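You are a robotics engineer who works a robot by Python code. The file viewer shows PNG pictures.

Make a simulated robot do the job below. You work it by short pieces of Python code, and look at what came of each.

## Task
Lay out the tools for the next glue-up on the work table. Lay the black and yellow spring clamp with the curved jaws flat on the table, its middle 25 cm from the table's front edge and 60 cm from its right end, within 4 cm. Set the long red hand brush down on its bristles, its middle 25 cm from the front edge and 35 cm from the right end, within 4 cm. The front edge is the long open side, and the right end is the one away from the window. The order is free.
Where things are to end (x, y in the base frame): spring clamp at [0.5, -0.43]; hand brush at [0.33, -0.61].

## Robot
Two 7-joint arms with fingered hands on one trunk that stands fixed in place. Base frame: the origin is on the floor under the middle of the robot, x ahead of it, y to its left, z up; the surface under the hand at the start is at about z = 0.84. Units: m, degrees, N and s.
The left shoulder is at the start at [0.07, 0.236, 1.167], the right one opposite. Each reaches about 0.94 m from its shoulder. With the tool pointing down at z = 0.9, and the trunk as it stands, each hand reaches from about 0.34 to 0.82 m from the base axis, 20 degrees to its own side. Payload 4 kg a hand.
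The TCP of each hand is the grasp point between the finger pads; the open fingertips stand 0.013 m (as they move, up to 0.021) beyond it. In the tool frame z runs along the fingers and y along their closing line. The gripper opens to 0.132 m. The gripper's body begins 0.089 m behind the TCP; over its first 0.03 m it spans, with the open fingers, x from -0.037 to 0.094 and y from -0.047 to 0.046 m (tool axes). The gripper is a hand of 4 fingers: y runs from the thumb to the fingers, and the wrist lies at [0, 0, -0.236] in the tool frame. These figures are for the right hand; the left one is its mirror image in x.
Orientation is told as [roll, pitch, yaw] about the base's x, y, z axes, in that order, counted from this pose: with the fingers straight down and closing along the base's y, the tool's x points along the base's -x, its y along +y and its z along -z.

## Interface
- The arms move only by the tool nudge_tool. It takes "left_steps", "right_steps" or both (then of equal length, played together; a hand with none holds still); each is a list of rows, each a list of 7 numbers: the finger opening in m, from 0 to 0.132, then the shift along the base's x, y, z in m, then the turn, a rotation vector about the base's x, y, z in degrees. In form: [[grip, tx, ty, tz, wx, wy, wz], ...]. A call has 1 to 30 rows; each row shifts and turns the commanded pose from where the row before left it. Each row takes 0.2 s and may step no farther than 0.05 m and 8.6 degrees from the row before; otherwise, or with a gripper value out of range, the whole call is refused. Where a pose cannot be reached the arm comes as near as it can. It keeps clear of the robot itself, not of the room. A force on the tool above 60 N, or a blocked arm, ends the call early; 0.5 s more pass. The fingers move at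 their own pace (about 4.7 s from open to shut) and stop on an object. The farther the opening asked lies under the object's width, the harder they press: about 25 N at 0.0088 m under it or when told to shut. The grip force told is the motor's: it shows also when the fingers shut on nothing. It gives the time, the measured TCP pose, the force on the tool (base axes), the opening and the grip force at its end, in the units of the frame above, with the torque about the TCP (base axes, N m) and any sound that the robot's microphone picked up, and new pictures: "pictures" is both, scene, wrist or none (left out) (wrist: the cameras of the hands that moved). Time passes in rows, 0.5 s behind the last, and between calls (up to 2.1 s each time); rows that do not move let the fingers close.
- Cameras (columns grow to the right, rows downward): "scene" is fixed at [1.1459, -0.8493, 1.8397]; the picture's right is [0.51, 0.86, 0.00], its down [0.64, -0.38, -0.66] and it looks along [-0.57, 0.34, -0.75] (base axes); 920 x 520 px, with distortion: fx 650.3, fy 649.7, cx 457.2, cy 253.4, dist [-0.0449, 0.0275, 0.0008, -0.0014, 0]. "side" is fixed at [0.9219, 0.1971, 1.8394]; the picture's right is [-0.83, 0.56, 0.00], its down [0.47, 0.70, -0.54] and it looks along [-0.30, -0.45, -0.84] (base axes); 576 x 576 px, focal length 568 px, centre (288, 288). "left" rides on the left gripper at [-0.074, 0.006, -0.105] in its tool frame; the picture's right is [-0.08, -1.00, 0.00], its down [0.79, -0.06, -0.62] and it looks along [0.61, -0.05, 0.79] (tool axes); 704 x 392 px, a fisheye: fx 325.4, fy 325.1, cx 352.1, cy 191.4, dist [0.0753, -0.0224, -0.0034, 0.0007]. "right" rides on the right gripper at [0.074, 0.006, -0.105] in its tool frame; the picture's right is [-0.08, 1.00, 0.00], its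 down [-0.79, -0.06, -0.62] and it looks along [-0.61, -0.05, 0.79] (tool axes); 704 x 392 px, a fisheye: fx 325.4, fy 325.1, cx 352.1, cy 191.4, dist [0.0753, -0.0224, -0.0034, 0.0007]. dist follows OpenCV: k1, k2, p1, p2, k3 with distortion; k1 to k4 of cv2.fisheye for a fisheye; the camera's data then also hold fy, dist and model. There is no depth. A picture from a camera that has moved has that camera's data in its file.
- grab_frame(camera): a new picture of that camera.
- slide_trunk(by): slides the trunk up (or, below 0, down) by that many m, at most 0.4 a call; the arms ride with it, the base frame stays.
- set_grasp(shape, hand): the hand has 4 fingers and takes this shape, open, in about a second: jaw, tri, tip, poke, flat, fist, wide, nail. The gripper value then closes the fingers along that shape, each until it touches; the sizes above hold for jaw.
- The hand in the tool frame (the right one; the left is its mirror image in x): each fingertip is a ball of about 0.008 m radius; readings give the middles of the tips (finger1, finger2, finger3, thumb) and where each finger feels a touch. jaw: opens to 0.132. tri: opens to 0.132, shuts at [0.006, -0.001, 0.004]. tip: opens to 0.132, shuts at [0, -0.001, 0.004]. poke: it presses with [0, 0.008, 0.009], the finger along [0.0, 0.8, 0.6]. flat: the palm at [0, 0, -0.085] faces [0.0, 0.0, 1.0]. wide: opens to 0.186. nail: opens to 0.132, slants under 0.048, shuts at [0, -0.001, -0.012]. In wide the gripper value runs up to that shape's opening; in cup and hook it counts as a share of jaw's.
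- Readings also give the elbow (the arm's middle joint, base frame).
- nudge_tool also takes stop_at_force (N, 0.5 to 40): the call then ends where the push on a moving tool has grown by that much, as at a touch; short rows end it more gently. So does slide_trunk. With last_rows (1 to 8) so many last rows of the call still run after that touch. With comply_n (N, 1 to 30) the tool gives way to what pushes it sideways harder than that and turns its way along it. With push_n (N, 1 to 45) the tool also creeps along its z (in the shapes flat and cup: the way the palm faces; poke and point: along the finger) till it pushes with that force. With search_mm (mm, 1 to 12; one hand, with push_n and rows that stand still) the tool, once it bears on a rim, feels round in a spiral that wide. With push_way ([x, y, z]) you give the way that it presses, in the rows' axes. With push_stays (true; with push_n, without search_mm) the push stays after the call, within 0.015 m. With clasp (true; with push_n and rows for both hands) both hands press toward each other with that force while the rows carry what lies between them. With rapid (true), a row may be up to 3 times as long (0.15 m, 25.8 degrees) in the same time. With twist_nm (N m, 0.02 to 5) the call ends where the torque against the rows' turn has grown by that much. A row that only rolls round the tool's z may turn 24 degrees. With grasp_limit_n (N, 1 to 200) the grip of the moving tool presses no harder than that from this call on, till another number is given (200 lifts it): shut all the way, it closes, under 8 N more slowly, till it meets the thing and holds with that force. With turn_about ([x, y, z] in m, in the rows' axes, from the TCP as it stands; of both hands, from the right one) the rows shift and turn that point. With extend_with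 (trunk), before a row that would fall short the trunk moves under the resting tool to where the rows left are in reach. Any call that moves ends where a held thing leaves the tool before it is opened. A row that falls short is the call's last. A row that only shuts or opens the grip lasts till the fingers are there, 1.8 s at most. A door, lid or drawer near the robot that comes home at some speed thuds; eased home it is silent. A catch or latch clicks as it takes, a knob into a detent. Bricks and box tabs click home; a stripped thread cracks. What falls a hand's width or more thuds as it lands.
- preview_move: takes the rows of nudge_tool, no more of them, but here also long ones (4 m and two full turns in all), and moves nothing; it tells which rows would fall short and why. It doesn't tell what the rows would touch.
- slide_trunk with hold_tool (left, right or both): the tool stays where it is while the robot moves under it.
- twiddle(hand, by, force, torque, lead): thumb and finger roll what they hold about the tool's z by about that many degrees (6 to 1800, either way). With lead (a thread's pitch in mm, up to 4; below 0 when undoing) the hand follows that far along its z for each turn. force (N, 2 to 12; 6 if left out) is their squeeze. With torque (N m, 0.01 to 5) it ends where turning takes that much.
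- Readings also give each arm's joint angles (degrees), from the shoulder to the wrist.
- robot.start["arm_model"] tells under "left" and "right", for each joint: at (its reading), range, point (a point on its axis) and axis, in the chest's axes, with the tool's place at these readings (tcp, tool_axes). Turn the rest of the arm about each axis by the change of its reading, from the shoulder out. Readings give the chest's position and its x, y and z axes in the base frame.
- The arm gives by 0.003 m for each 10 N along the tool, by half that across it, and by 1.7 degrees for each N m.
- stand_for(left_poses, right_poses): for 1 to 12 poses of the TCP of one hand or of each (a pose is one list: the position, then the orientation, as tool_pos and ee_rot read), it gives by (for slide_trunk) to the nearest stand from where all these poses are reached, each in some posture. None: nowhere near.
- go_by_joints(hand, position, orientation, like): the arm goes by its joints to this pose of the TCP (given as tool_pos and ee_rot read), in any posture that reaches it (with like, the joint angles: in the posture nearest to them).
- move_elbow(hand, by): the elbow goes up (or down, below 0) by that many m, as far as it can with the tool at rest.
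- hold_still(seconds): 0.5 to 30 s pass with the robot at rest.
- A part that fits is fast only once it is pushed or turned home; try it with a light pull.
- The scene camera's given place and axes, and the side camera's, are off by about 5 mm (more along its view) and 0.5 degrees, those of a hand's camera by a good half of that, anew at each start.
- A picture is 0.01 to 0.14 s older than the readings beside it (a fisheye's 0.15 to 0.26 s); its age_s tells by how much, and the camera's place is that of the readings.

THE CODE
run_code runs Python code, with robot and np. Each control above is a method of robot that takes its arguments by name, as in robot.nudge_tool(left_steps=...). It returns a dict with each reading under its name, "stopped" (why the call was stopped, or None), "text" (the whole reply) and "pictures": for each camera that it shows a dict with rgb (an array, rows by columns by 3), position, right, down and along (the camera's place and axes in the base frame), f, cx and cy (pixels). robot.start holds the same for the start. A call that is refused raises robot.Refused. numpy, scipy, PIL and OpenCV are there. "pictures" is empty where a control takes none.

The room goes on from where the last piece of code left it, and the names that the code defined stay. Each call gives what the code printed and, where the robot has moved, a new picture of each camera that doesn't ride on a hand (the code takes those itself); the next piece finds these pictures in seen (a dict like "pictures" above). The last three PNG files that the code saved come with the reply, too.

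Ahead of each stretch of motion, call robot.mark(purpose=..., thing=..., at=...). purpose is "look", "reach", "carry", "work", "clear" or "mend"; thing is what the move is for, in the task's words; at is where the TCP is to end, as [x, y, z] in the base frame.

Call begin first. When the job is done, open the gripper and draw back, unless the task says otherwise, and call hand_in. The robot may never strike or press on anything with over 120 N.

Request:
begin()

```text
The code runs in /workdir/runs/start0.
time: 0.0
left_tool_pos: [0.558, -0.0371, 1.1473]
left_ee_rot: [0.1, 0.2, -0.1]
left_force: [-0.5, 0.1, -0.3]
left_ft_torque: [0.0, -0.03, 0.02]
left_grip_width: 0.1319
left_gripper_force: 0.1
left_shape: jaw
left_fingertips: [[-0.0231, 0.0736, 0.0052], [-0.0003, 0.0742, 0.0053], [0.0231, 0.0746, 0.005], [0.0002, -0.0758, 0.0044]]
left_joint angles: [140.3, -12.7, -130.0, 59.5, -77.3, 67.0, -119.0]
left_elbow: [0.2991, 0.1365, 1.4124]
right_tool_pos: [0.3671, -0.4348, 1.1388]
right_ee_rot: [0.1, 0.0, 0.0]
right_force: [0.3, -0.7, 0.3]
right_ft_torque: [0.02, 0.01, 0.0]
right_grip_width: 0.132
right_gripper_force: 0.1
right_shape: jaw
right_fingertips: [[0.0234, 0.0746, 0.0052], [-0.0008, 0.0747, 0.0051], [-0.0231, 0.0753, 0.0047], [0.0, -0.0747, 0.0041]]
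right_joint angles: [7.5, 137.4, 8.8, 114.1, -82.2, 49.4, 28.4]
right_elbow: [0.0655, -0.4661, 1.429]
trunk travel left (down, up): [-0.647, 0.293]
chest position: [0.0041, -0.0018, 1.167]
chest axes: [[1.0, 0.0, -0.0029], [0.0, 1.0, 0.002], [0.0029, -0.002, 1.0]]
at 0 s; pictures: scene, side
```

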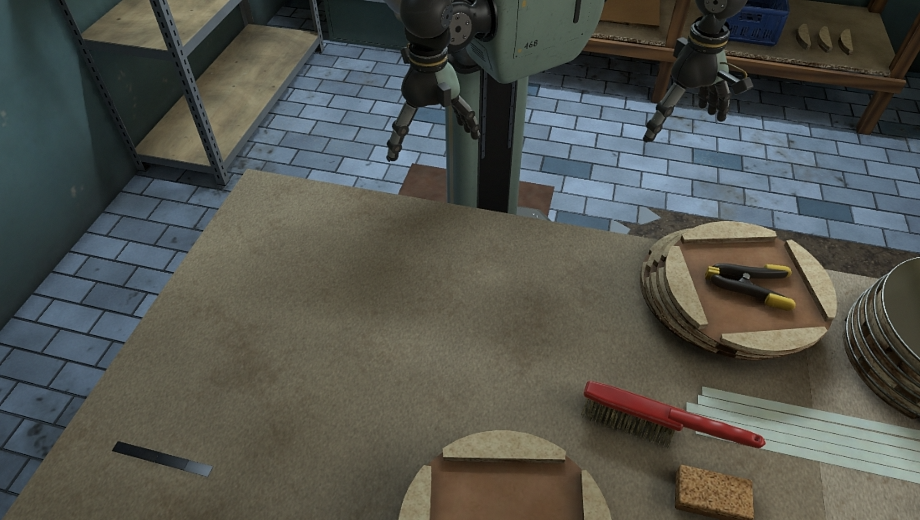

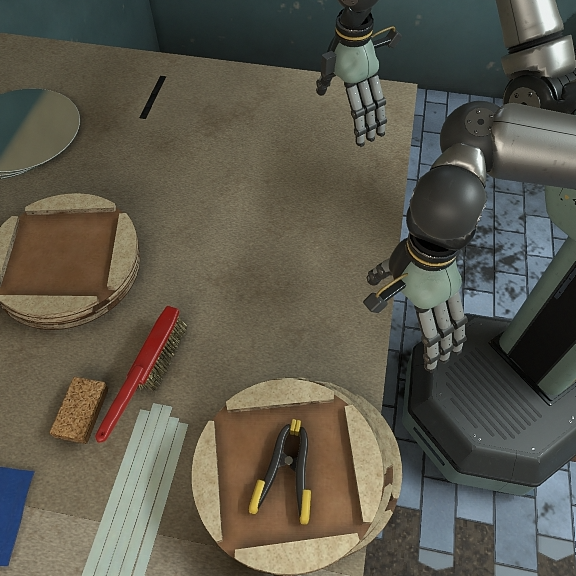

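```python
import cv2, numpy as np
from PIL import Image
print(robot.start.keys())
P=robot.start['pictures']
for k,v in P.items():
    print(k,{a:(b if a!='rgb' else b.shape) for a,b in v.items()})
print(robot.start['arm_model'])
def crop(img,x0,y0,x1,y1,s,name):
    im=Image.fromarray(img[y0:y1,x0:x1]).resize(((x1-x0)*s,(y1-y0)*s),Image.BICUBIC); im.save(name)
crop(P['scene']['rgb'],560,200,860,520,4,'a.png')
crop(P['side']['rgb'],40,280,420,576,3,'b.png')
```

```text
dict_keys(['stopped', 'text', 'time', 'left_tool_pos', 'left_ee_rot', 'left_force', 'left_ft_torque', 'left_grip_width', 'left_gripper_force', 'left_shape', 'left_fingertips', 'left_joint angles', 'left_elbow', 'right_tool_pos', 'right_ee_rot', 'right_force', 'right_ft_torque', 'right_grip_width', 'right_gripper_force', 'right_shape', 'right_fingertips', 'right_joint angles', 'right_elbow', 'trunk travel left (down, up)', 'chest position', 'chest axes', 'pictures', 'arm_model'])
scene {'position': array([ 1.1459, -0.8493,  1.8397]), 'right': array([0.5137, 0.858 , 0.    ]), 'down': array([ 0.6423, -0.3845, -0.663 ]), 'along': array([-0.5688,  0.3406, -0.7486]), 'f': 650.3, 'cx': 457.2, 'cy': 253.4, 'fy': 649.7, 'dist': array([-0.0449,  0.0275,  0.0008, -0.0014,  0.    ]), 'model': 'radial', 'age_s': 0.025, 'rgb': (520, 920, 3)}
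right {'position': array([ 0.2918, -0.4271,  1.2444]), 'right': array([0.0766, 0.9971, 0.0016]), 'down': array([ 0.7847, -0.0613,  0.6168]), 'along': array([ 0.6151, -0.0461, -0.7871]), 'f': 325.4, 'cx': 352.1, 'cy': 191.4, 'fy': 325.1, 'dist': array([ 0.0753, -0.0224, -0.0034,  0.0007]), 'model': 'fisheye', 'age_s': 0.176, 'rgb': (392, 704, 3)}
left {'position': array([ 0.6326, -0.0305,  1.2543]), 'right': array([ 0.0767, -0.997 , -0.004 ]), 'down': array([-0.7825, -0.0627,  0.6196]), 'along': array([-0.618 , -0.0444, -0.785 ]), 'f': 325.4, 'cx': 352.1, 'cy': 191.4, 'fy': 325.1, 'dist': array([ 0.0753, -0.0224, -0.0034,  0.0007]), 'model': 'fisheye', 'age_s': 0.232, 'rgb': (392, 704, 3)}
side {'position': array([0.9219, 0.1971, 1.8394]), 'right': array([-0.8308,  0.5566,  0.    ]), 'down': array([ 0.4668,  0.6967, -0.5447]), 'along': array([-0.3032, -0.4525, -0.8386]), 'f': 567.5, 'cx': 288.0, 'cy': 288.0, 'age_s': 0.043, 'rgb': (576, 576, 3)}
{'left': {'at': [140.34, -12.67, -130.04, 59.51, -77.27, 67.04, -119.0], 'range': [[-66.0, 170.0], [-23.0, 147.0], [-147.0, 147.0], [2.0, 144.0], [-84.0, 84.0], [-115.0, 115.0], [-172.0, 172.0]], 'point': [[0.0666, 0.1646, 0.0001], [0.0666, 0.2379, 0.0], [0.1313, 0.2152, 0.0785], [0.2944, 0.1387, 0.2448], [0.4873, -0.0668, 0.2511], [0.5506, -0.0319, 0.2206], [0.5509, -0.0321, 0.1656]], 'axis': [[0.0, -1.0, 0.002], [-0.7717, 0.0013, 0.636], [-0.6206, 0.2178, -0.7533], [0.6805, 0.6269, -0.3793], [-0.3371, -0.1918, -0.9217], [-0.4846, 0.8747, -0.0048], [-0.0044, 0.003, 1.0]], 'slides': [False, False, False, False, False, False, False], 'tcp': [0.5517, -0.0326, -0.0157], 'tool_axes': [[-1.0, 0.0002, -0.0044], [0.0002, 1.0, -0.003], [0.0044, -0.003, -1.0]]}, 'right': {'at': [7.51, 137.41, 8.81, 114.14, -82.19, 49.44, 28.37], 'range': [[-66.0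, 170.0], [-23.0, 147.0], [-147.0, 147.0], [2.0, 144.0], [-84.0, 84.0], [-115.0, 115.0], [-172.0, 172.0]], 'point': [[0.0666, -0.1599, 0.0008], [0.0666, -0.2332, 0.0009], [0.0564, -0.3035, 0.0771], [0.0628, -0.4642, 0.2622], [0.3305, -0.3757, 0.2623], [0.359, -0.4284, 0.2116], [0.3593, -0.4285, 0.1566]], 'axis': [[0.0, -1.0, 0.002], [-0.991, -0.0003, -0.1336], [-0.0984, -0.6753, 0.731], [-0.2411, 0.7289, 0.6408], [0.3051, -0.5699, 0.763], [0.88, 0.475, 0.0029], [0.0049, -0.003, -1.0]], 'slides': [False, False, False, False, False, False, False], 'tcp': [0.3602, -0.4291, -0.0247], 'tool_axes': [[-1.0, 0.0002, -0.0049], [0.0002, 1.0, -0.003], [0.0049, -0.003, -1.0]]}}
at 0 s; pictures: a.png, b.png
```

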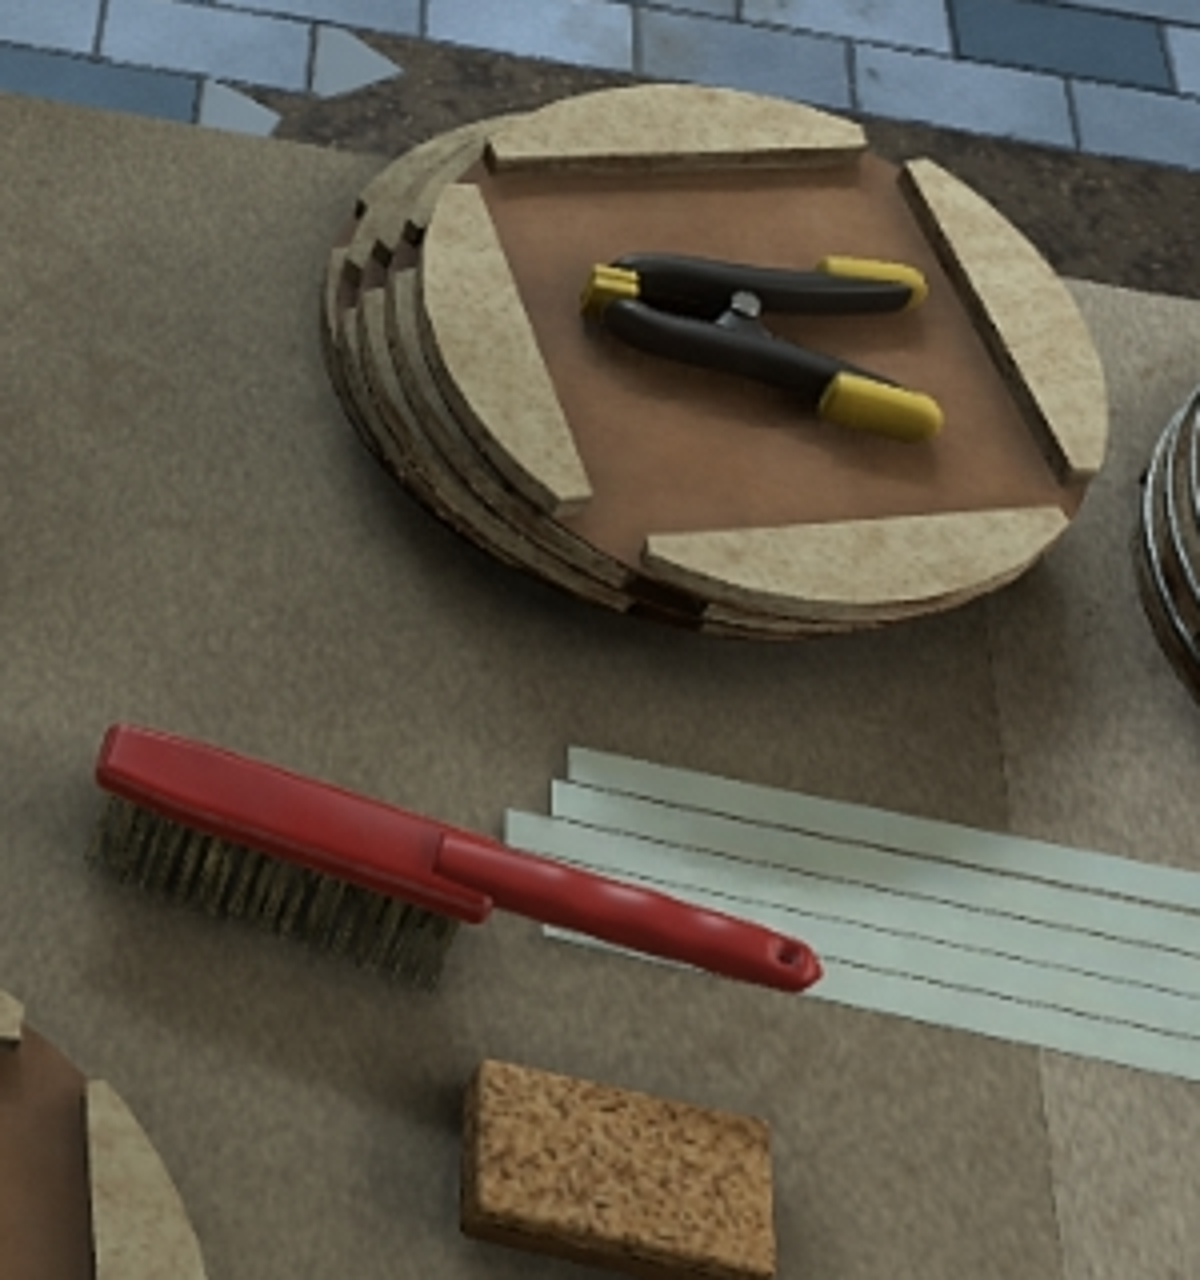

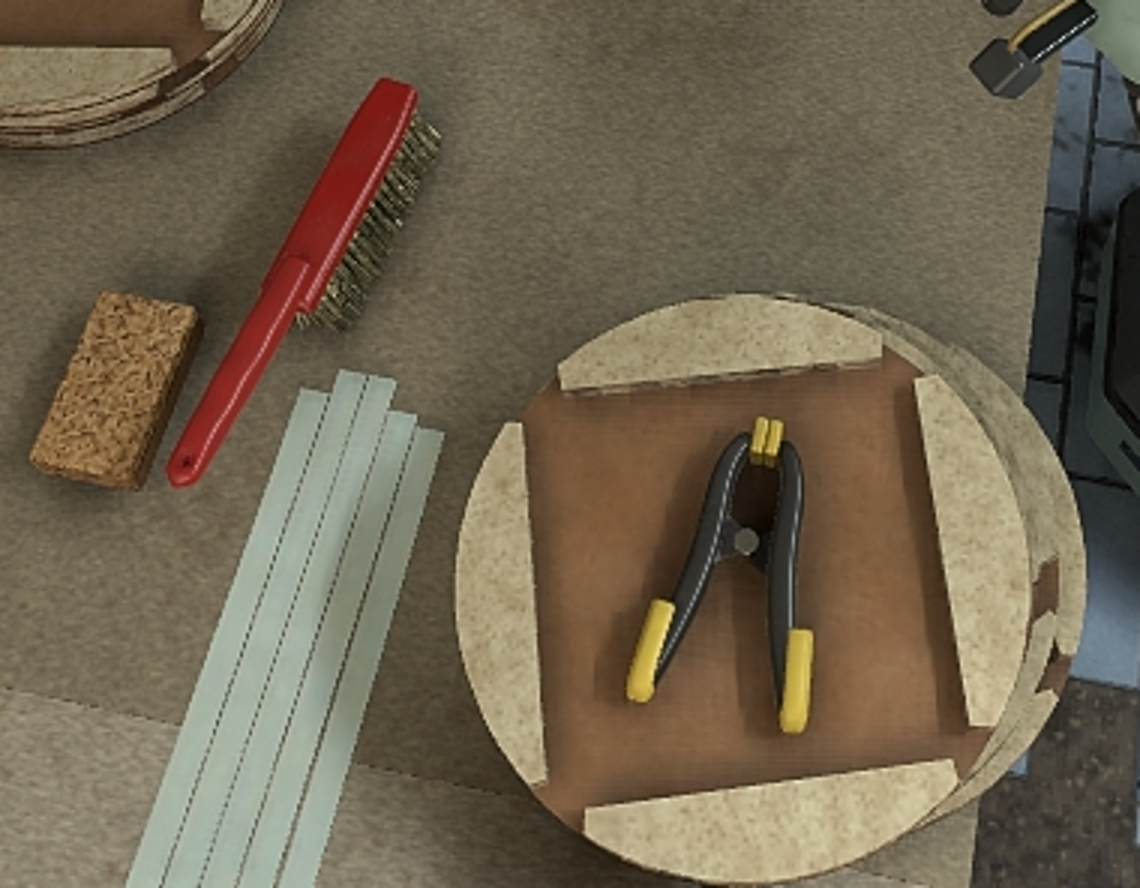

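```python
def ray(c,u,v):
    fx=c['f']; fy=c.get('fy',fx)
    K=np.array([[fx,0,c['cx']],[0,fy,c['cy']],[0,0,1.]])
    p=np.array([[[u,v]]],float)
    m=c.get('model')
    if m=='fisheye': x,y=cv2.fisheye.undistortPoints(p,K,np.array(c['dist'],float).reshape(4,1))[0,0]
    elif m=='radial': x,y=cv2.undistortPoints(p,K,np.array(c['dist'],float))[0,0]
    else: x,y=(u-c['cx'])/fx,(v-c['cy'])/fy
    d=x*np.array(c['right'])+y*np.array(c['down'])+np.array(c['along'])
    return np.array(c['position'],float),d/np.linalg.norm(d)
def onz(c,u,v,z):
    o,d=ray(c,u,v); return o+d*(z-o[2])/d[2]
def tri(*obs):
    A=np.zeros((3,3));b=np.zeros(3);R=[]
    for c,u,v in obs:
        o,d=ray(c,u,v);M=np.eye(3)-np.outer(d,d);A+=M;b+=M@o;R.append((o,M))
    p=np.linalg.solve(A,b)
    return p,[round(float(np.linalg.norm(M@(p-o))),4) for o,M in R]
def proj(c,p):
    p=np.atleast_2d(np.array(p,float))-c['position']
    q=np.stack([p@c['right'],p@c['down'],p@c['along']],1)
    fx=c['f']; fy=c.get('fy',fx)
    K=np.array([[fx,0,c['cx']],[0,fy,c['cy']],[0,0,1.]])
    m=c.get('model')
    if m=='fisheye': r=cv2.fisheye.projectPoints(q.reshape(-1,1,3),np.zeros(3),np.zeros(3),K,np.array(c['dist'],float).reshape(4,1))[0]
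    else: r=cv2.projectPoints(q.reshape(-1,1,3),np.zeros(3),np.zeros(3),K,np.array(c['dist'],float) if m else None)[0]
    return r.reshape(-1,2)
np.set_printoptions(precision=4,suppress=True)
S=P['scene'];D=P['side']
def a(u,v): return (S,560+(u+.5)/4-.5,200+(v+.5)/4-.5)
def b(u,v): return (D,40+(u+.5)/3-.5,280+(v+.5)/3-.5)
pairs={'clamp pivot':((745,302),(746,541)),
'clamp jaw tip':((594,277),(769,421)),
'handle1 end(near robot)':((922,275),(792,727)),
'handle2 end':((938,412),(638,697)),
'brush hole':((788,952),(187,463)),
'brush handle tip':((820,972),(177,485)),
'brush head c1 (low x)':((113,727),(416,88)),
'brush head c2':((98,768),(383,79)),
'brush handle start':((442,848),(298,260)),
'seg top corner A':((490,146),(917,379)),
'seg top corner A2':((866,143),(970,725)),
'seg left c':((475,185),(882,358)),
'seg left c2':((590,495),(562,390)),
'seg bottom c':((648,537),(520,423)),
'seg bottom c2':((1060,508),(546,781)),
'seg right c':((907,162),(953,760)),
'seg right c2':((1073,470),(585,808)),
'strip c1':((570,747),(444,433)),
'strip c2':((553,781),(417,414)),
'strip c3':((507,810),(396,379)),
'cork c1':((484,1061),(197,308)),
'cork c2':((769,1120),(135,485)),
}
for k,(p,q) in pairs.items(): print(k,*tri(a(*p),b(*q)))
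print('corner',tri((S,246,169),(D,417,84)))
for uv in [(246,169),(640,237),(10,515),(880,277)]: print(onz(S,*uv,0.84))
for uv in [(417,84),(385,400),(364,570),(0,34)]: print(onz(D,*uv,0.84))
Image.fromarray(np.vstack([P['left']['rgb'],P['right']['rgb']])).resize((1056,1176)).save('c.png')
```

```text
clamp pivot [ 0.7765 -0.0187  0.9409] [0.0002, 0.0002]
clamp jaw tip [ 0.7295 -0.0663  0.9397] [0.0001, 0.0001]
handle1 end(near robot) [0.8069 0.0694 0.9359] [0.0014, 0.0014]
handle2 end [0.8634 0.0141 0.9334] [0.0011, 0.0011]
brush hole [ 1.0047 -0.2312  0.9199] [0.001, 0.001]
brush handle tip [ 1.0155 -0.2245  0.9159] [0.0002, 0.0002]
brush head c1 (low x) [ 0.786  -0.3841  0.9049] [0.0005, 0.0005]
brush head c2 [ 0.7994 -0.4016  0.9059] [0.0006, 0.0006]
brush handle start [ 0.9007 -0.3116  0.9145] [0.0003, 0.0003]
seg top corner A [ 0.6431 -0.0431  0.9326] [0.0024, 0.0024]
seg top corner A2 [0.7328 0.118  0.9312] [0.0002, 0.0002]
seg left c [ 0.6536 -0.0643  0.9293] [0.0001, 0.0001]
seg left c2 [ 0.8132 -0.1487  0.9293] [0.0003, 0.0003]
seg bottom c [ 0.8424 -0.1446  0.9309] [0.0003, 0.0003]
seg bottom c2 [0.9233 0.0218 0.9292] [0.0004, 0.0004]
seg right c [0.7505 0.1263 0.9303] [0.0006, 0.0006]
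seg right c2 [0.9133 0.0431 0.9298] [0.0002, 0.0002]
strip c1 [ 0.8767 -0.194   0.852 ] [0.0001, 0.0001]
strip c2 [ 0.885  -0.213   0.8531] [0.0004, 0.0004]
strip c3 [ 0.885  -0.2398  0.8531] [0.0003, 0.0003]
cork c1 [ 0.966  -0.3381  0.8751] [0.0007, 0.0007]
cork c2 [ 1.0406 -0.2583  0.871 ] [0.0003, 0.0003]
corner (array([-0.0841, -0.6837,  0.8529]), [0.0047, 0.0047])
[-0.0926 -0.6816  0.84  ]
[ 0.5447 -0.0396  0.84  ]
[ 0.4939 -1.2559  0.84  ]
[0.8801 0.3073 0.84  ]
[-0.104  -0.6991  0.84  ]
[ 0.5489 -0.0352  0.84  ]
[0.7575 0.1685 0.84  ]
[ 0.7698 -1.5617  0.84  ]
at 0 s; pictures: c.png
```

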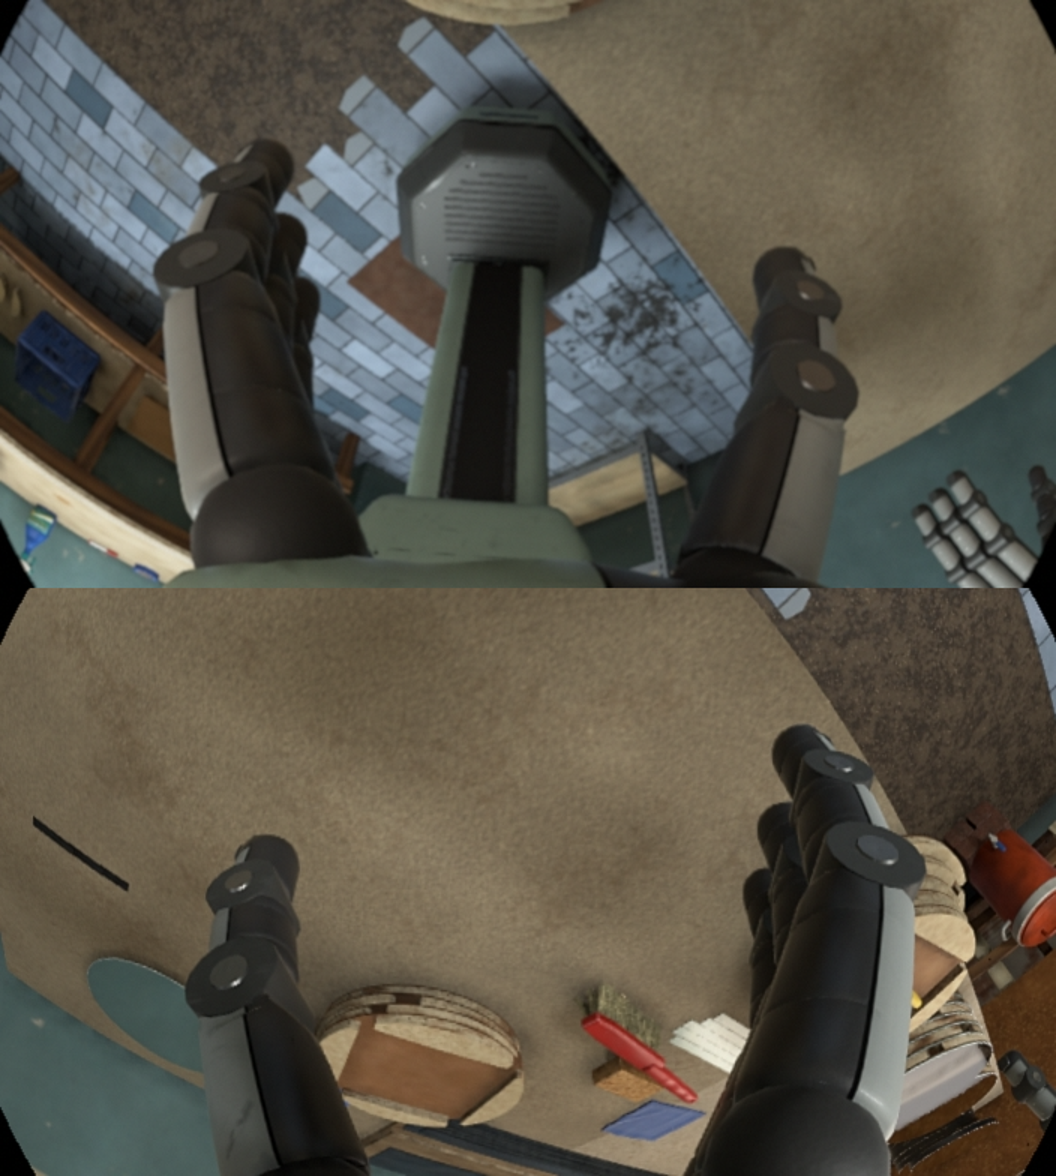

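```python
from scipy.spatial.transform import Rotation as Rot
def avg(cam,n=8):
    fr=[robot.grab_frame(camera=cam)['pictures'][cam] for _ in range(n)]
    c=dict(fr[0]); c['rgb']=np.mean([f['rgb'].astype(float) for f in fr],0).round().astype(np.uint8); return c
S=avg('scene');D=avg('side')
def ortho(c,ctr,ang,z,L=0.22,W=0.14,res=0.00025,grid=0.01,gam=0.7):
    e=np.array([np.cos(np.radians(ang)),np.sin(np.radians(ang)),0]); n=np.array([-e[1],e[0],0])
    us=np.arange(-L/2,L/2,res); vs=np.arange(W/2,-W/2,-res)
    U,V=np.meshgrid(us,vs)
    pts=np.array([ctr[0],ctr[1],z])+U[...,None]*e+V[...,None]*n
    px=proj(c,pts.reshape(-1,3)).reshape(*U.shape,2).astype(np.float32)
    im=cv2.remap(c['rgb'],px[...,0],px[...,1],cv2.INTER_CUBIC)
    im=(255*(im/255.)**gam).astype(np.uint8)
    for u in np.arange(-np.floor(L/2/grid),np.floor(L/2/grid)+1):
        for v in np.arange(-np.floor(W/2/grid),np.floor(W/2/grid)+1):
            cv2.circle(im,(int(round((u*grid+L/2)/res)),int(round((W/2-v*grid)/res))),3 if (u%5==0 and v%5==0) else 1,(0,255,255) if (u==0 or v==0) else (255,255,255),-1)
    return im
Image.fromarray(np.vstack([ortho(S,(0.7765,-0.0187),45.7,0.932),ortho(D,(0.7765,-0.0187),45.7,0.932)])).save('a.png')
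Image.fromarray(np.vstack([ortho(S,(0.904,-0.309),37,0.907,L=0.34,W=0.14,res=0.0003),ortho(D,(0.904,-0.309),37,0.907,L=0.34,W=0.14,res=0.0003)])).save('b.png')
g=lambda im:(255*(im/255.)**0.7).astype(np.uint8)
i1=cv2.resize(g(S['rgb'][370:460,575:775]),None,fx=6,fy=6,interpolation=cv2.INTER_CUBIC)
i2=cv2.resize(g(S['rgb'][250:320,700:800]),None,fx=12,fy=12,interpolation=cv2.INTER_CUBIC)
Image.fromarray(np.vstack([i1,i2])).save('c.png')
```

```text
at 0 s; pictures: a.png, b.png, c.png
```

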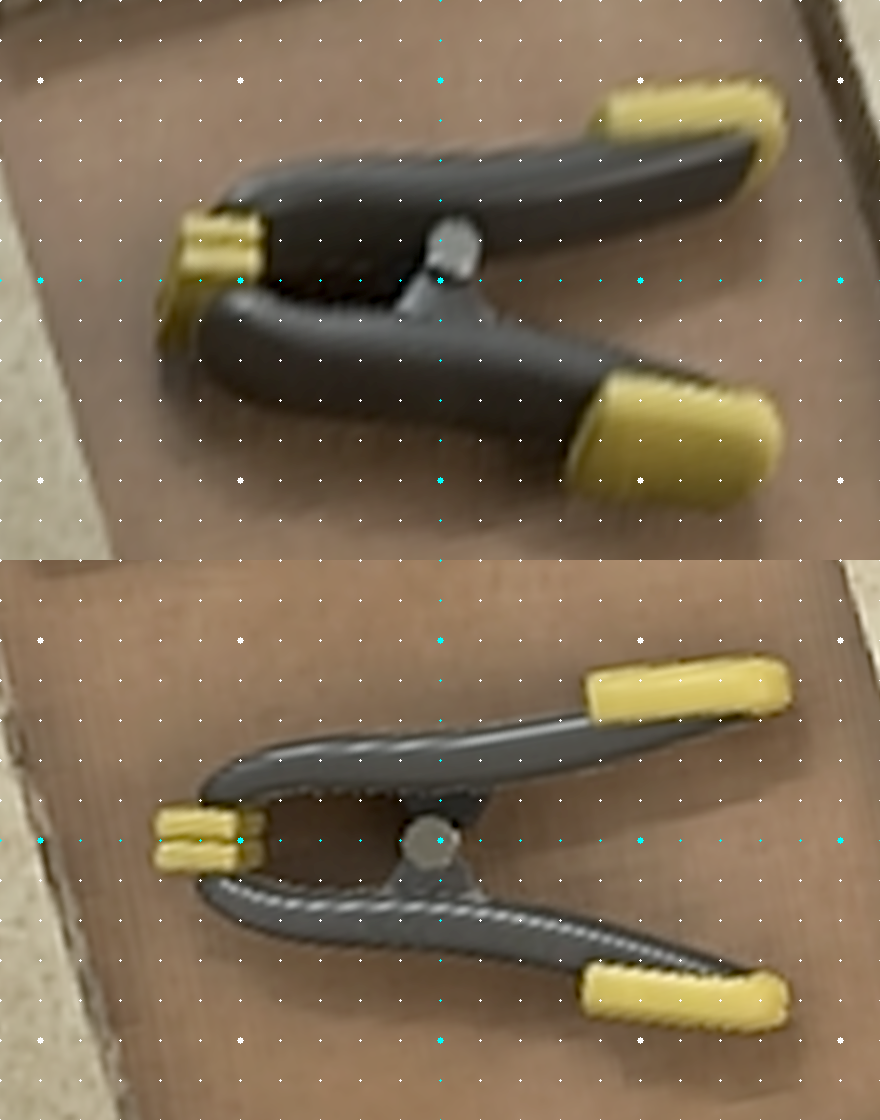

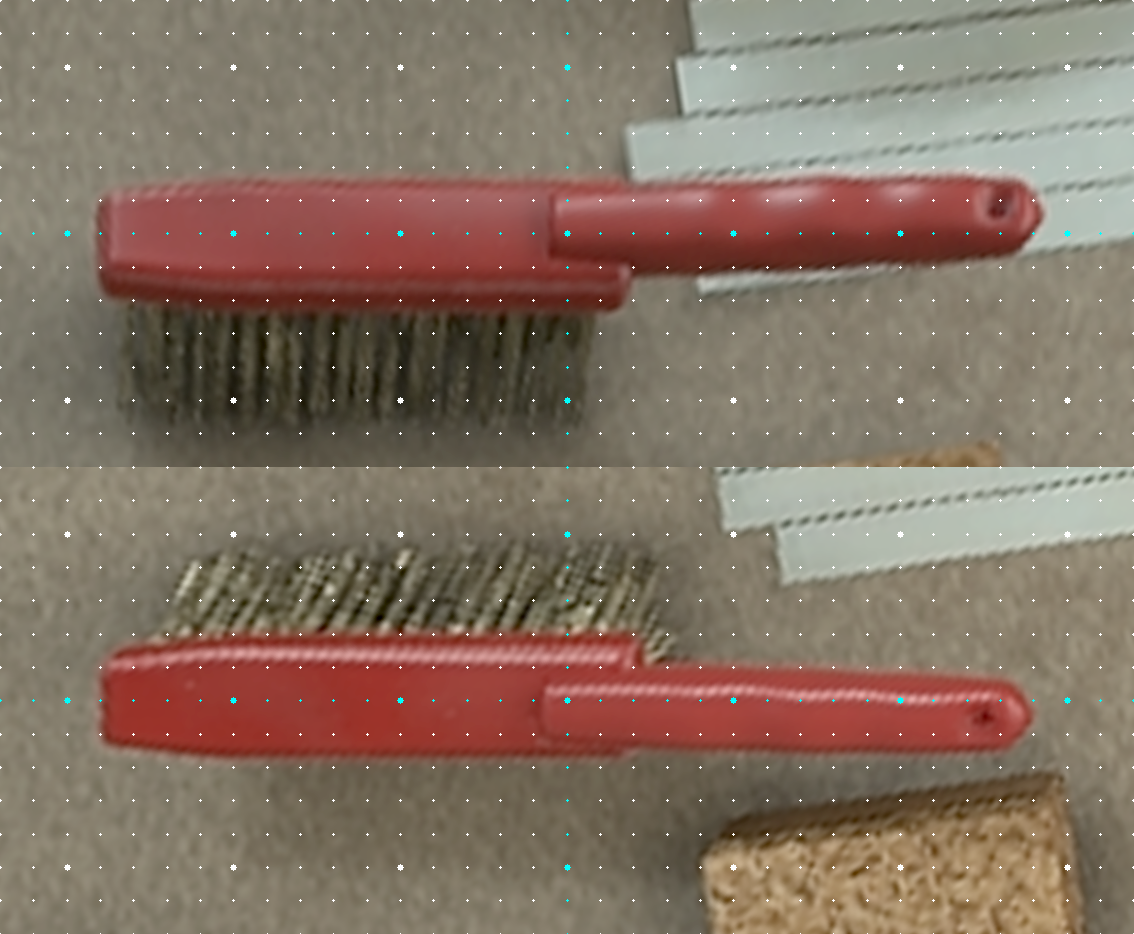

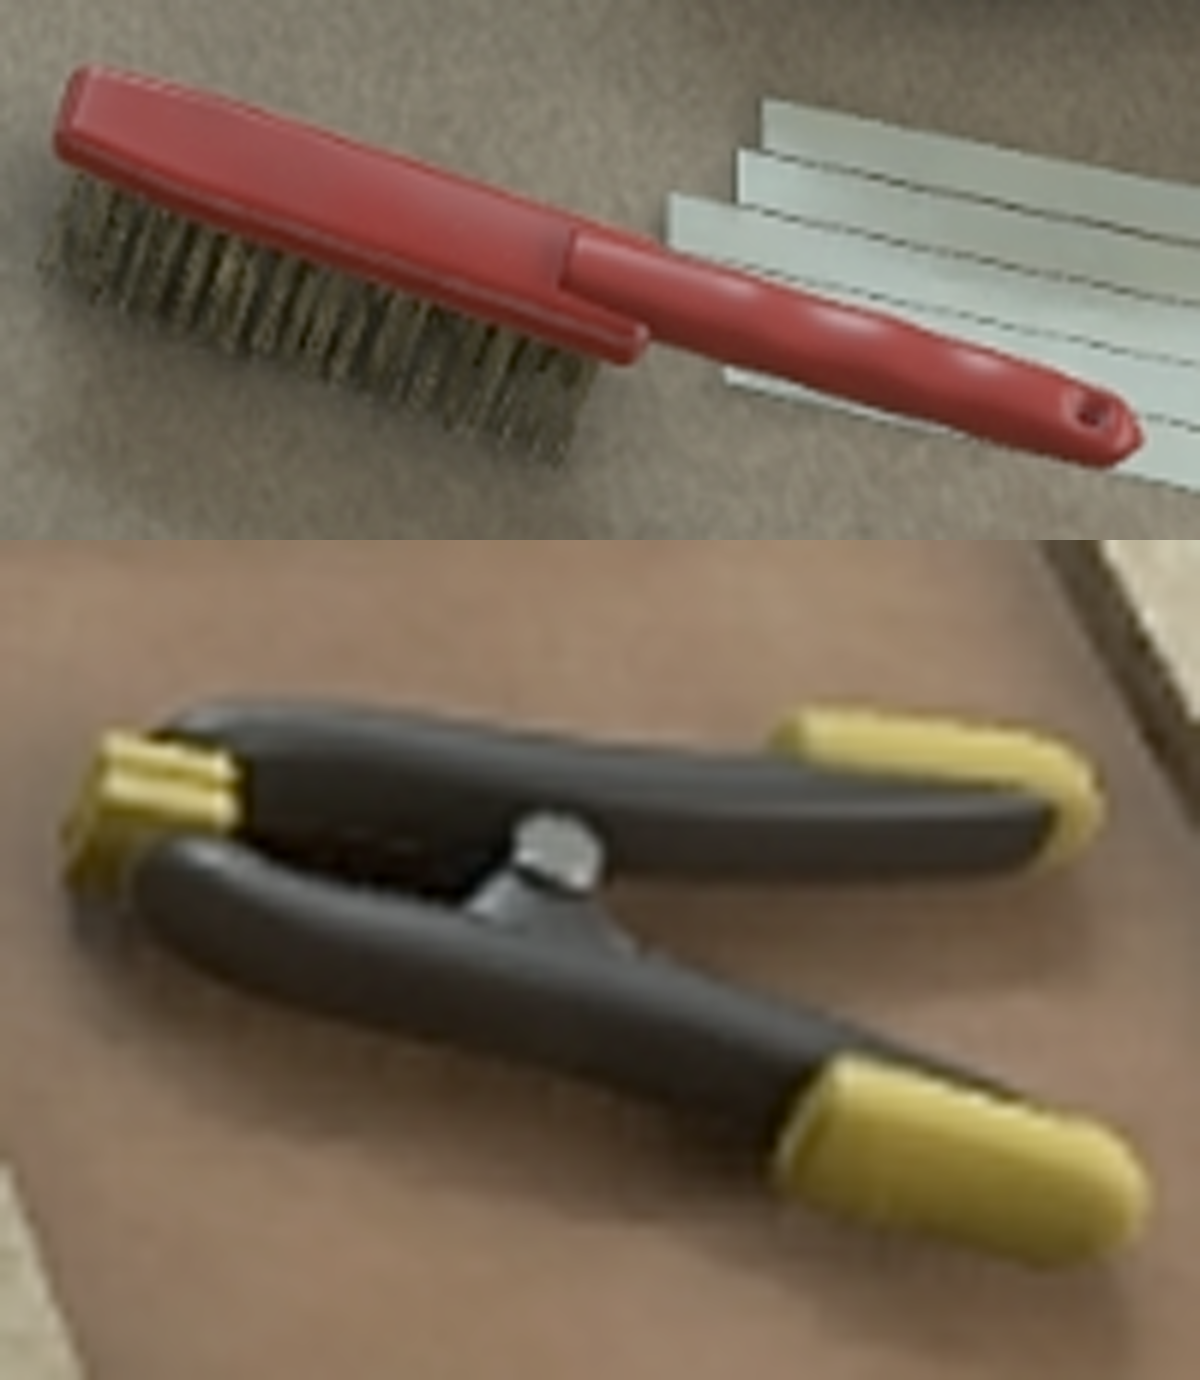

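```python
R0=np.diag([-1.,1,-1])
def Rt(rpy): return Rot.from_euler('xyz',rpy,degrees=True)
def ori(yaw,tilt,roll=0):
    # fingers lean forward (along the yawed x) by tilt, then rolled about the yawed x
    return Rot.from_euler('z',yaw,degrees=True)*Rot.from_euler('x',roll,degrees=True)*Rot.from_euler('y',-tilt,degrees=True)
def eul(r): return r.as_euler('xyz',degrees=True)
print((ori(37,30,-10).as_matrix()@R0)[:,2])
def pose(p,r): return [float(x) for x in list(p)+list(eul(r))]
eb=np.array([np.cos(np.radians(37)),np.sin(np.radians(37)),0]); Bm=np.array([0.904,-0.309,0.9])
ec=np.array([np.cos(np.radians(45.7)),np.sin(np.radians(45.7)),0]); Cp=np.array([0.7765,-0.0187,0.932])
for s in (0,-0.01):
  for t in (0,5,10,14,18,22):
    r=robot.stand_for(right_poses=[pose(Cp+s*ec,ori(45.7,t))]); print('clamp',s,t,r.get('by'),r['text'][:100].replace('\n',' '))
for s in (-0.04,-0.06):
  for ro in (0,-10,-20):
    out=[]
    for t in (10,15,20,25,30,35,40,45):
        r=robot.stand_for(right_poses=[pose(Bm+s*eb,ori(37,t,ro))]); out.append((t,r.get('by')))
    print('brush',s,ro,out)
```

```text
[ 0.4898  0.1808 -0.8529]
clamp 0 0 None by: None
clamp 0 5 None by: None
clamp 0 10 None by: None
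clamp 0 14 None by: None
clamp 0 18 None by: None
clamp 0 22 0.0 by: 0.0
clamp -0.01 0 None by: None
clamp -0.01 5 None by: None
clamp -0.01 10 None by: None
clamp -0.01 14 None by: None
clamp -0.01 18 0.0 by: 0.0
clamp -0.01 22 0.0 by: 0.0
brush -0.04 0 [(10, None), (15, None), (20, None), (25, None), (30, None), (35, None), (40, None), (45, None)]
brush -0.04 -10 [(10, None), (15, None), (20, None), (25, None), (30, None), (35, None), (40, None), (45, None)]
brush -0.04 -20 [(10, None), (15, None), (20, None), (25, None), (30, None), (35, 0.0), (40, -0.1), (45, -0.1)]
brush -0.06 0 [(10, None), (15, None), (20, None), (25, None), (30, None), (35, None), (40, None), (45, None)]
brush -0.06 -10 [(10, None), (15, None), (20, None), (25, None), (30, None), (35, None), (40, -0.1), (45, -0.1)]
brush -0.06 -20 [(10, None), (15, None), (20, None), (25, -0.1), (30, 0.0), (35, 0.0), (40, -0.1), (45, -0.1)]
at 0 s; pictures: scene, side
```

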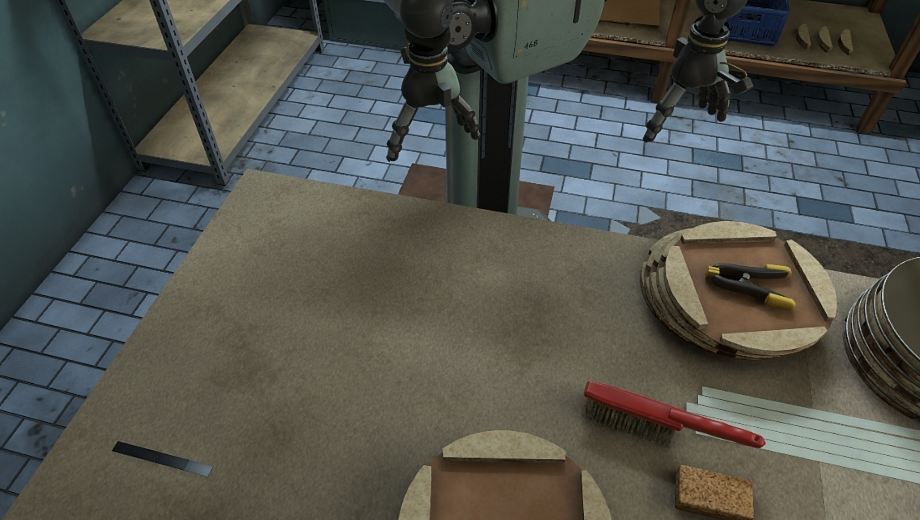

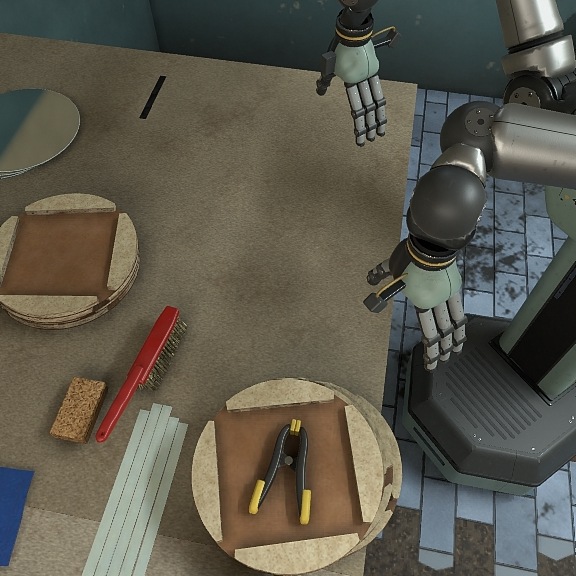

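```python
from scipy.optimize import minimize, least_squares
AM=robot.start['arm_model']
def fk(q,hand='right',st=None,full=False):
    st=st or robot.start
    m=AM[hand]; R=np.eye(3); t=np.zeros(3); pts=[]
    for i in range(7):
        ax=np.array(m['axis'][i]); ax/=np.linalg.norm(ax); p=np.array(m['point'][i])
        pts.append(R@p+t)
        Ri=Rot.from_rotvec(ax*np.radians(q[i]-m['at'][i])).as_matrix(); ti=p-Ri@p
        t=R@ti+t; R=R@Ri
    C=np.array(st['chest axes']).T; c=np.array(st['chest position'])
    p=C@(R@np.array(m['tcp'])+t)+c; Rm=C@R@np.array(m['tool_axes']).T
    if full: return p,Rm,[C@x+c for x in pts]
    return p,Rm
q0=np.array(robot.start['right_joint angles'])
print(fk(q0,full=True))
for e in (2,10,20,30):
    best=max((np.linalg.norm(np.subtract(*[fk([0,0,0,e,j5,0,0],full=True)[2][k] for k in (5,1)])),j5) for j5 in range(-84,85,2)); print(e,best)
sh=fk(q0,full=True)[2][1]
def wd(p,r):
    w=np.array(p)-0.236*(r.as_matrix()@R0)[:,2]; return round(float(np.linalg.norm((w-sh)[:2])),4),round(float(np.linalg.norm(w-sh)),4)
print('clamp',[(t,wd(Cp-0.01*ec,ori(45.7,t))) for t in (0,5,10,14,18)])
for s in (-0.04,-0.06,-0.08,-0.1):
    for ro in (0,-10,-20,-30):
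        print(s,ro,[(t,wd(Bm+s*eb,ori(37,t,ro))[0]) for t in (0,10,15,20,25,30,35,40)])
cur=robot.start
def prev(p,r,st=None):
    st=st or cur
    d=np.array(p)-st['right_tool_pos']; w=(r*Rt(st['right_ee_rot']).inv()).as_rotvec(degrees=True)
    return robot.preview_move(right_steps=[[0.08,*map(float,d),*map(float,w)]])['text']
print(prev(Cp-0.01*ec,ori(45.7,14)))
print(prev(Bm-0.06*eb,ori(37,25,-12)))
print(prev(Bm-0.06*eb,ori(37,25,-20)))
```

```text
(array([ 0.3644, -0.4311,  1.1404]), array([[-1.    ,  0.0014,  0.0024],
       [ 0.0014,  1.    , -0.0013],
       [-0.0024, -0.0013, -1.    ]]), [array([ 0.0707, -0.1617,  1.1673]), array([ 0.0707, -0.235 ,  1.1672]), array([ 0.0607, -0.3055,  1.2433]), array([ 0.0677, -0.4666,  1.428 ]), array([ 0.3355, -0.3782,  1.4276]), array([ 0.3638, -0.4308,  1.3767]), array([ 0.3639, -0.4308,  1.3217])])
2 (np.float64(0.7070509386434252), 0)
10 (np.float64(0.70885009015155), 0)
20 (np.float64(0.7062444056098406), 0)
30 (np.float64(0.6982651367401659), 0)
clamp [(0, (0.7294, 0.7294)), (5, (0.7115, 0.7115)), (10, (0.6939, 0.6939)), (14, (0.6801, 0.6801)), (18, (0.6666, 0.6667))]
-0.04 0 [(0, 0.8073), (10, 0.7784), (15, 0.7646), (20, 0.7513), (25, 0.7388), (30, 0.727), (35, 0.7161), (40, 0.7061)]
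-0.04 -10 [(0, 0.7794), (10, 0.7498), (15, 0.736), (20, 0.7231), (25, 0.711), (30, 0.7), (35, 0.6902), (40, 0.6814)]
-0.04 -20 [(0, 0.7535), (10, 0.7232), (15, 0.7094), (20, 0.6966), (25, 0.685), (30, 0.6746), (35, 0.6656), (40, 0.6581)]
-0.04 -30 [(0, 0.7303), (10, 0.6993), (15, 0.6854), (20, 0.6727), (25, 0.6613), (30, 0.6515), (35, 0.6433), (40, 0.6367)]
-0.06 0 [(0, 0.7931), (10, 0.7646), (15, 0.7511), (20, 0.7382), (25, 0.7259), (30, 0.7145), (35, 0.7038), (40, 0.6941)]
-0.06 -10 [(0, 0.7646), (10, 0.7355), (15, 0.722), (20, 0.7094), (25, 0.6977), (30, 0.687), (35, 0.6774), (40, 0.669)]
-0.06 -20 [(0, 0.7382), (10, 0.7084), (15, 0.6948), (20, 0.6824), (25, 0.6711), (30, 0.6611), (35, 0.6524), (40, 0.6452)]
-0.06 -30 [(0, 0.7145), (10, 0.684), (15, 0.6703), (20, 0.6579), (25, 0.6469), (30, 0.6375), (35, 0.6296), (40, 0.6234)]
-0.08 0 [(0, 0.779), (10, 0.7512), (15, 0.7379), (20, 0.7253), (25, 0.7134), (30, 0.7023), (35, 0.6919), (40, 0.6825)]
-0.08 -10 [(0, 0.7501), (10, 0.7215), (15, 0.7083), (20, 0.696), (25, 0.6846), (30, 0.6743), (35, 0.665), (40, 0.6569)]
-0.08 -20 [(0, 0.7231), (10, 0.6939), (15, 0.6806), (20, 0.6684), (25, 0.6575), (30, 0.6478), (35, 0.6395), (40, 0.6327)]
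-0.08 -30 [(0, 0.6989), (10, 0.6689), (15, 0.6556), (20, 0.6435), (25, 0.6328), (30, 0.6237), (35, 0.6162), (40, 0.6104)]
-0.1 0 [(0, 0.7653), (10, 0.738), (15, 0.7251), (20, 0.7128), (25, 0.7012), (30, 0.6904), (35, 0.6804), (40, 0.6713)]
-0.1 -10 [(0, 0.7358), (10, 0.7078), (15, 0.6949), (20, 0.6829), (25, 0.6719), (30, 0.6619), (35, 0.653), (40, 0.6453)]
-0.1 -20 [(0, 0.7083), (10, 0.6796), (15, 0.6666), (20, 0.6548), (25, 0.6442), (30, 0.6349), (35, 0.627), (40, 0.6206)]
-0.1 -30 [(0, 0.6836), (10, 0.6541), (15, 0.6411), (20, 0.6293), (25, 0.6191), (30, 0.6103), (35, 0.6033), (40, 0.5979)]
right hand would fall short: row 1 (row 1: joint 2, 5 at its end (1 is at the shoulder); short by 0.246 m and 19.0 degrees; the last pose is in reach with the trunk moved by 0.05 m; with extend_with the robot looks for a place from which the rows are in reach)
right fingertips at the last pose, as now bent (base frame): [[0.7, 0.013, 0.922], [0.716, 0.029, 0.928], [0.731, 0.045, 0.933], [0.822, -0.075, 0.929]]
right hand would fall short: row 1 (row 1: joint 1, 2 at its end (1 is at the shoulder); short by 0.102 m and 9.0 degrees; another posture of the arm reaches the last pose; with extend_with the robot looks for a place from which the rows are in reach)
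right fingertips at the last pose, as now bent (base frame): [[0.798, -0.299, 0.871], [0.813, -0.284, 0.881], [0.829, -0.27, 0.89], [0.9, -0.401, 0.913]]
right hand would fall short: row 1 (row 1: joint 1, 2 at its end (1 is at the shoulder); short by 0.09 m and 8.0 degrees; another posture of the arm reaches the last pose; with extend_with the robot looks for a place from which the rows are in reach)
right fingertips at the last pose, as now bent (base frame): [[0.801, -0.302, 0.862], [0.815, -0.287, 0.871], [0.83, -0.272, 0.88], [0.899, -0.399, 0.923]]
at 0 s; pictures: scene, side
```

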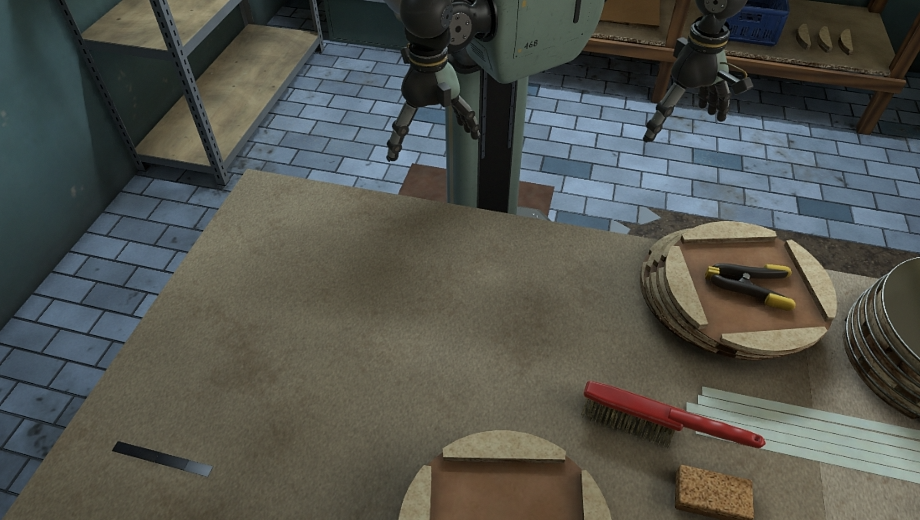

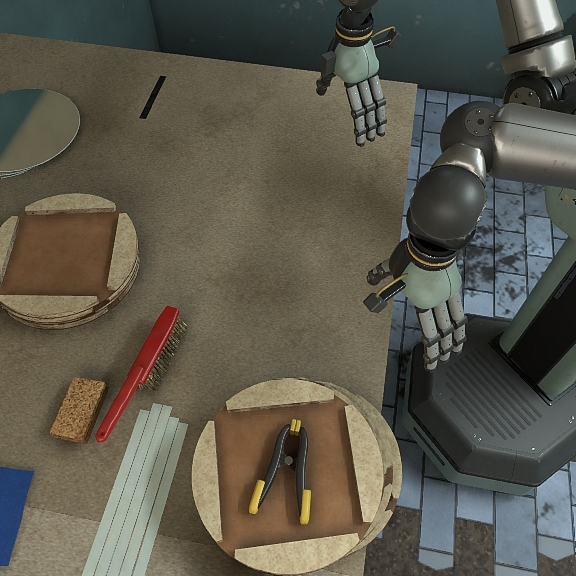

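```python
def ori(yaw,tilt,roll=0):
    return Rot.from_euler('z',yaw,degrees=True)*Rot.from_euler('y',-tilt,degrees=True)*Rot.from_euler('x',roll,degrees=True)
rng_=np.array(AM['right']['range'])
def ik(p,r,seed,w=1e-3):
    Rd=r.as_matrix()@R0; mid=rng_.mean(1); half=(rng_[:,1]-rng_[:,0])/2
    def f(q):
        pp,RR=fk(q)
        return np.r_[(pp-p),0.2*Rot.from_matrix(RR@Rd.T).as_rotvec(),w*((q-mid)/half)**3]
    s=least_squares(f,np.clip(seed,rng_[:,0]+.1,rng_[:,1]-.1),bounds=(rng_[:,0],rng_[:,1]),max_nfev=120)
    return s.x,np.linalg.norm(s.fun[:6])
rs=np.random.RandomState(0)
def allik(p,r,n=10):
    out=[]
    for i in range(n):
        q,e=ik(p,r,rs.uniform(rng_[:,0],rng_[:,1]))
        if e<1e-3 and not any(np.abs(q-o).max()<20 for o in out): out.append(q)
    for q in out: print('   ',q.round(0),'elbow',fk(q,full=True)[2][3].round(2))
    return out
Gb=Bm-0.06*eb; Gb[2]=0.893
print('brush',wd(Gb,ori(37,35,-6))); allik(Gb,ori(37,35,-6))
zt=(ori(37,35,-6).as_matrix()@R0)[:,2]
print('pre'); allik(Gb-0.06*zt+[0,0,0.05],ori(37,35,-6))
for ps in (10,-10,-30):
    e=np.array([np.cos(np.radians(ps)),np.sin(np.radians(ps)),0]); print('place',ps); allik(np.array([0.33,-0.61,0.893])-0.06*e,ori(ps,35,-6),6)
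print('clamp'); allik(Cp-0.008*ec,ori(45.7,12,0),8)
print('clamp place'); allik(np.array([0.485,-0.43,0.865]),ori(-10,12,0),8)
```

```text
brush (0.6848, 0.6897)
    [  69.   14.   20.   26.  -35.  -67. -113.] elbow [ 0.39 -0.33  1.07]
    [  93.   23. -122.   24.  -38.   37.   -8.] elbow [ 0.4  -0.34  1.17]
    [ 80.   5.  49.  18.  42. -60. 166.] elbow [ 0.41 -0.29  1.13]
pre
    [105.  12. 131.  25.  68.  13. 102.] elbow [ 0.4  -0.33  1.23]
    [ 102.   32. -106.   37.  -57.   25.  -20.] elbow [ 0.38 -0.4   1.23]
    [ 72.  14.  28.  38. -56. -83. -95.] elbow [ 0.4  -0.33  1.09]
    [ 87.   3.  46.  26.  67. -67. 145.] elbow [ 0.42 -0.28  1.17]
place 10
    [148.  41.  95. 119.  65.   5.  12.] elbow [ 0.2  -0.49  1.37]
    [-63.  41.  85. 117. -78.   1. -30.] elbow [-0.14 -0.49  1.06]
place -10
    [143.  34.  98. 132.  63. -11.  24.] elbow [ 0.24 -0.45  1.38]
    [ 51. 139. -89. 134. -18.  -6.   7.] elbow [-0.12 -0.49  1.32]
place -30
    [ 63. 133. -84. 142. -43. -27.  36.] elbow [-0.12 -0.51  1.27]
    [134.  23. 105. 142.  57. -28.  48.] elbow [ 0.3  -0.4   1.38]
clamp
    [ 78. -12.   5.  22. -40. -91. -86.] elbow [ 0.41 -0.17  1.13]
clamp place
    [-33. 121.  14. 116. -51.   4.  54.] elbow [ 0.2  -0.53  1.31]
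    [124. -10. 129. 116.  48.   5.  89.] elbow [ 0.37 -0.2   1.34]
at 0 s; pictures: none, as the robot has not moved
```

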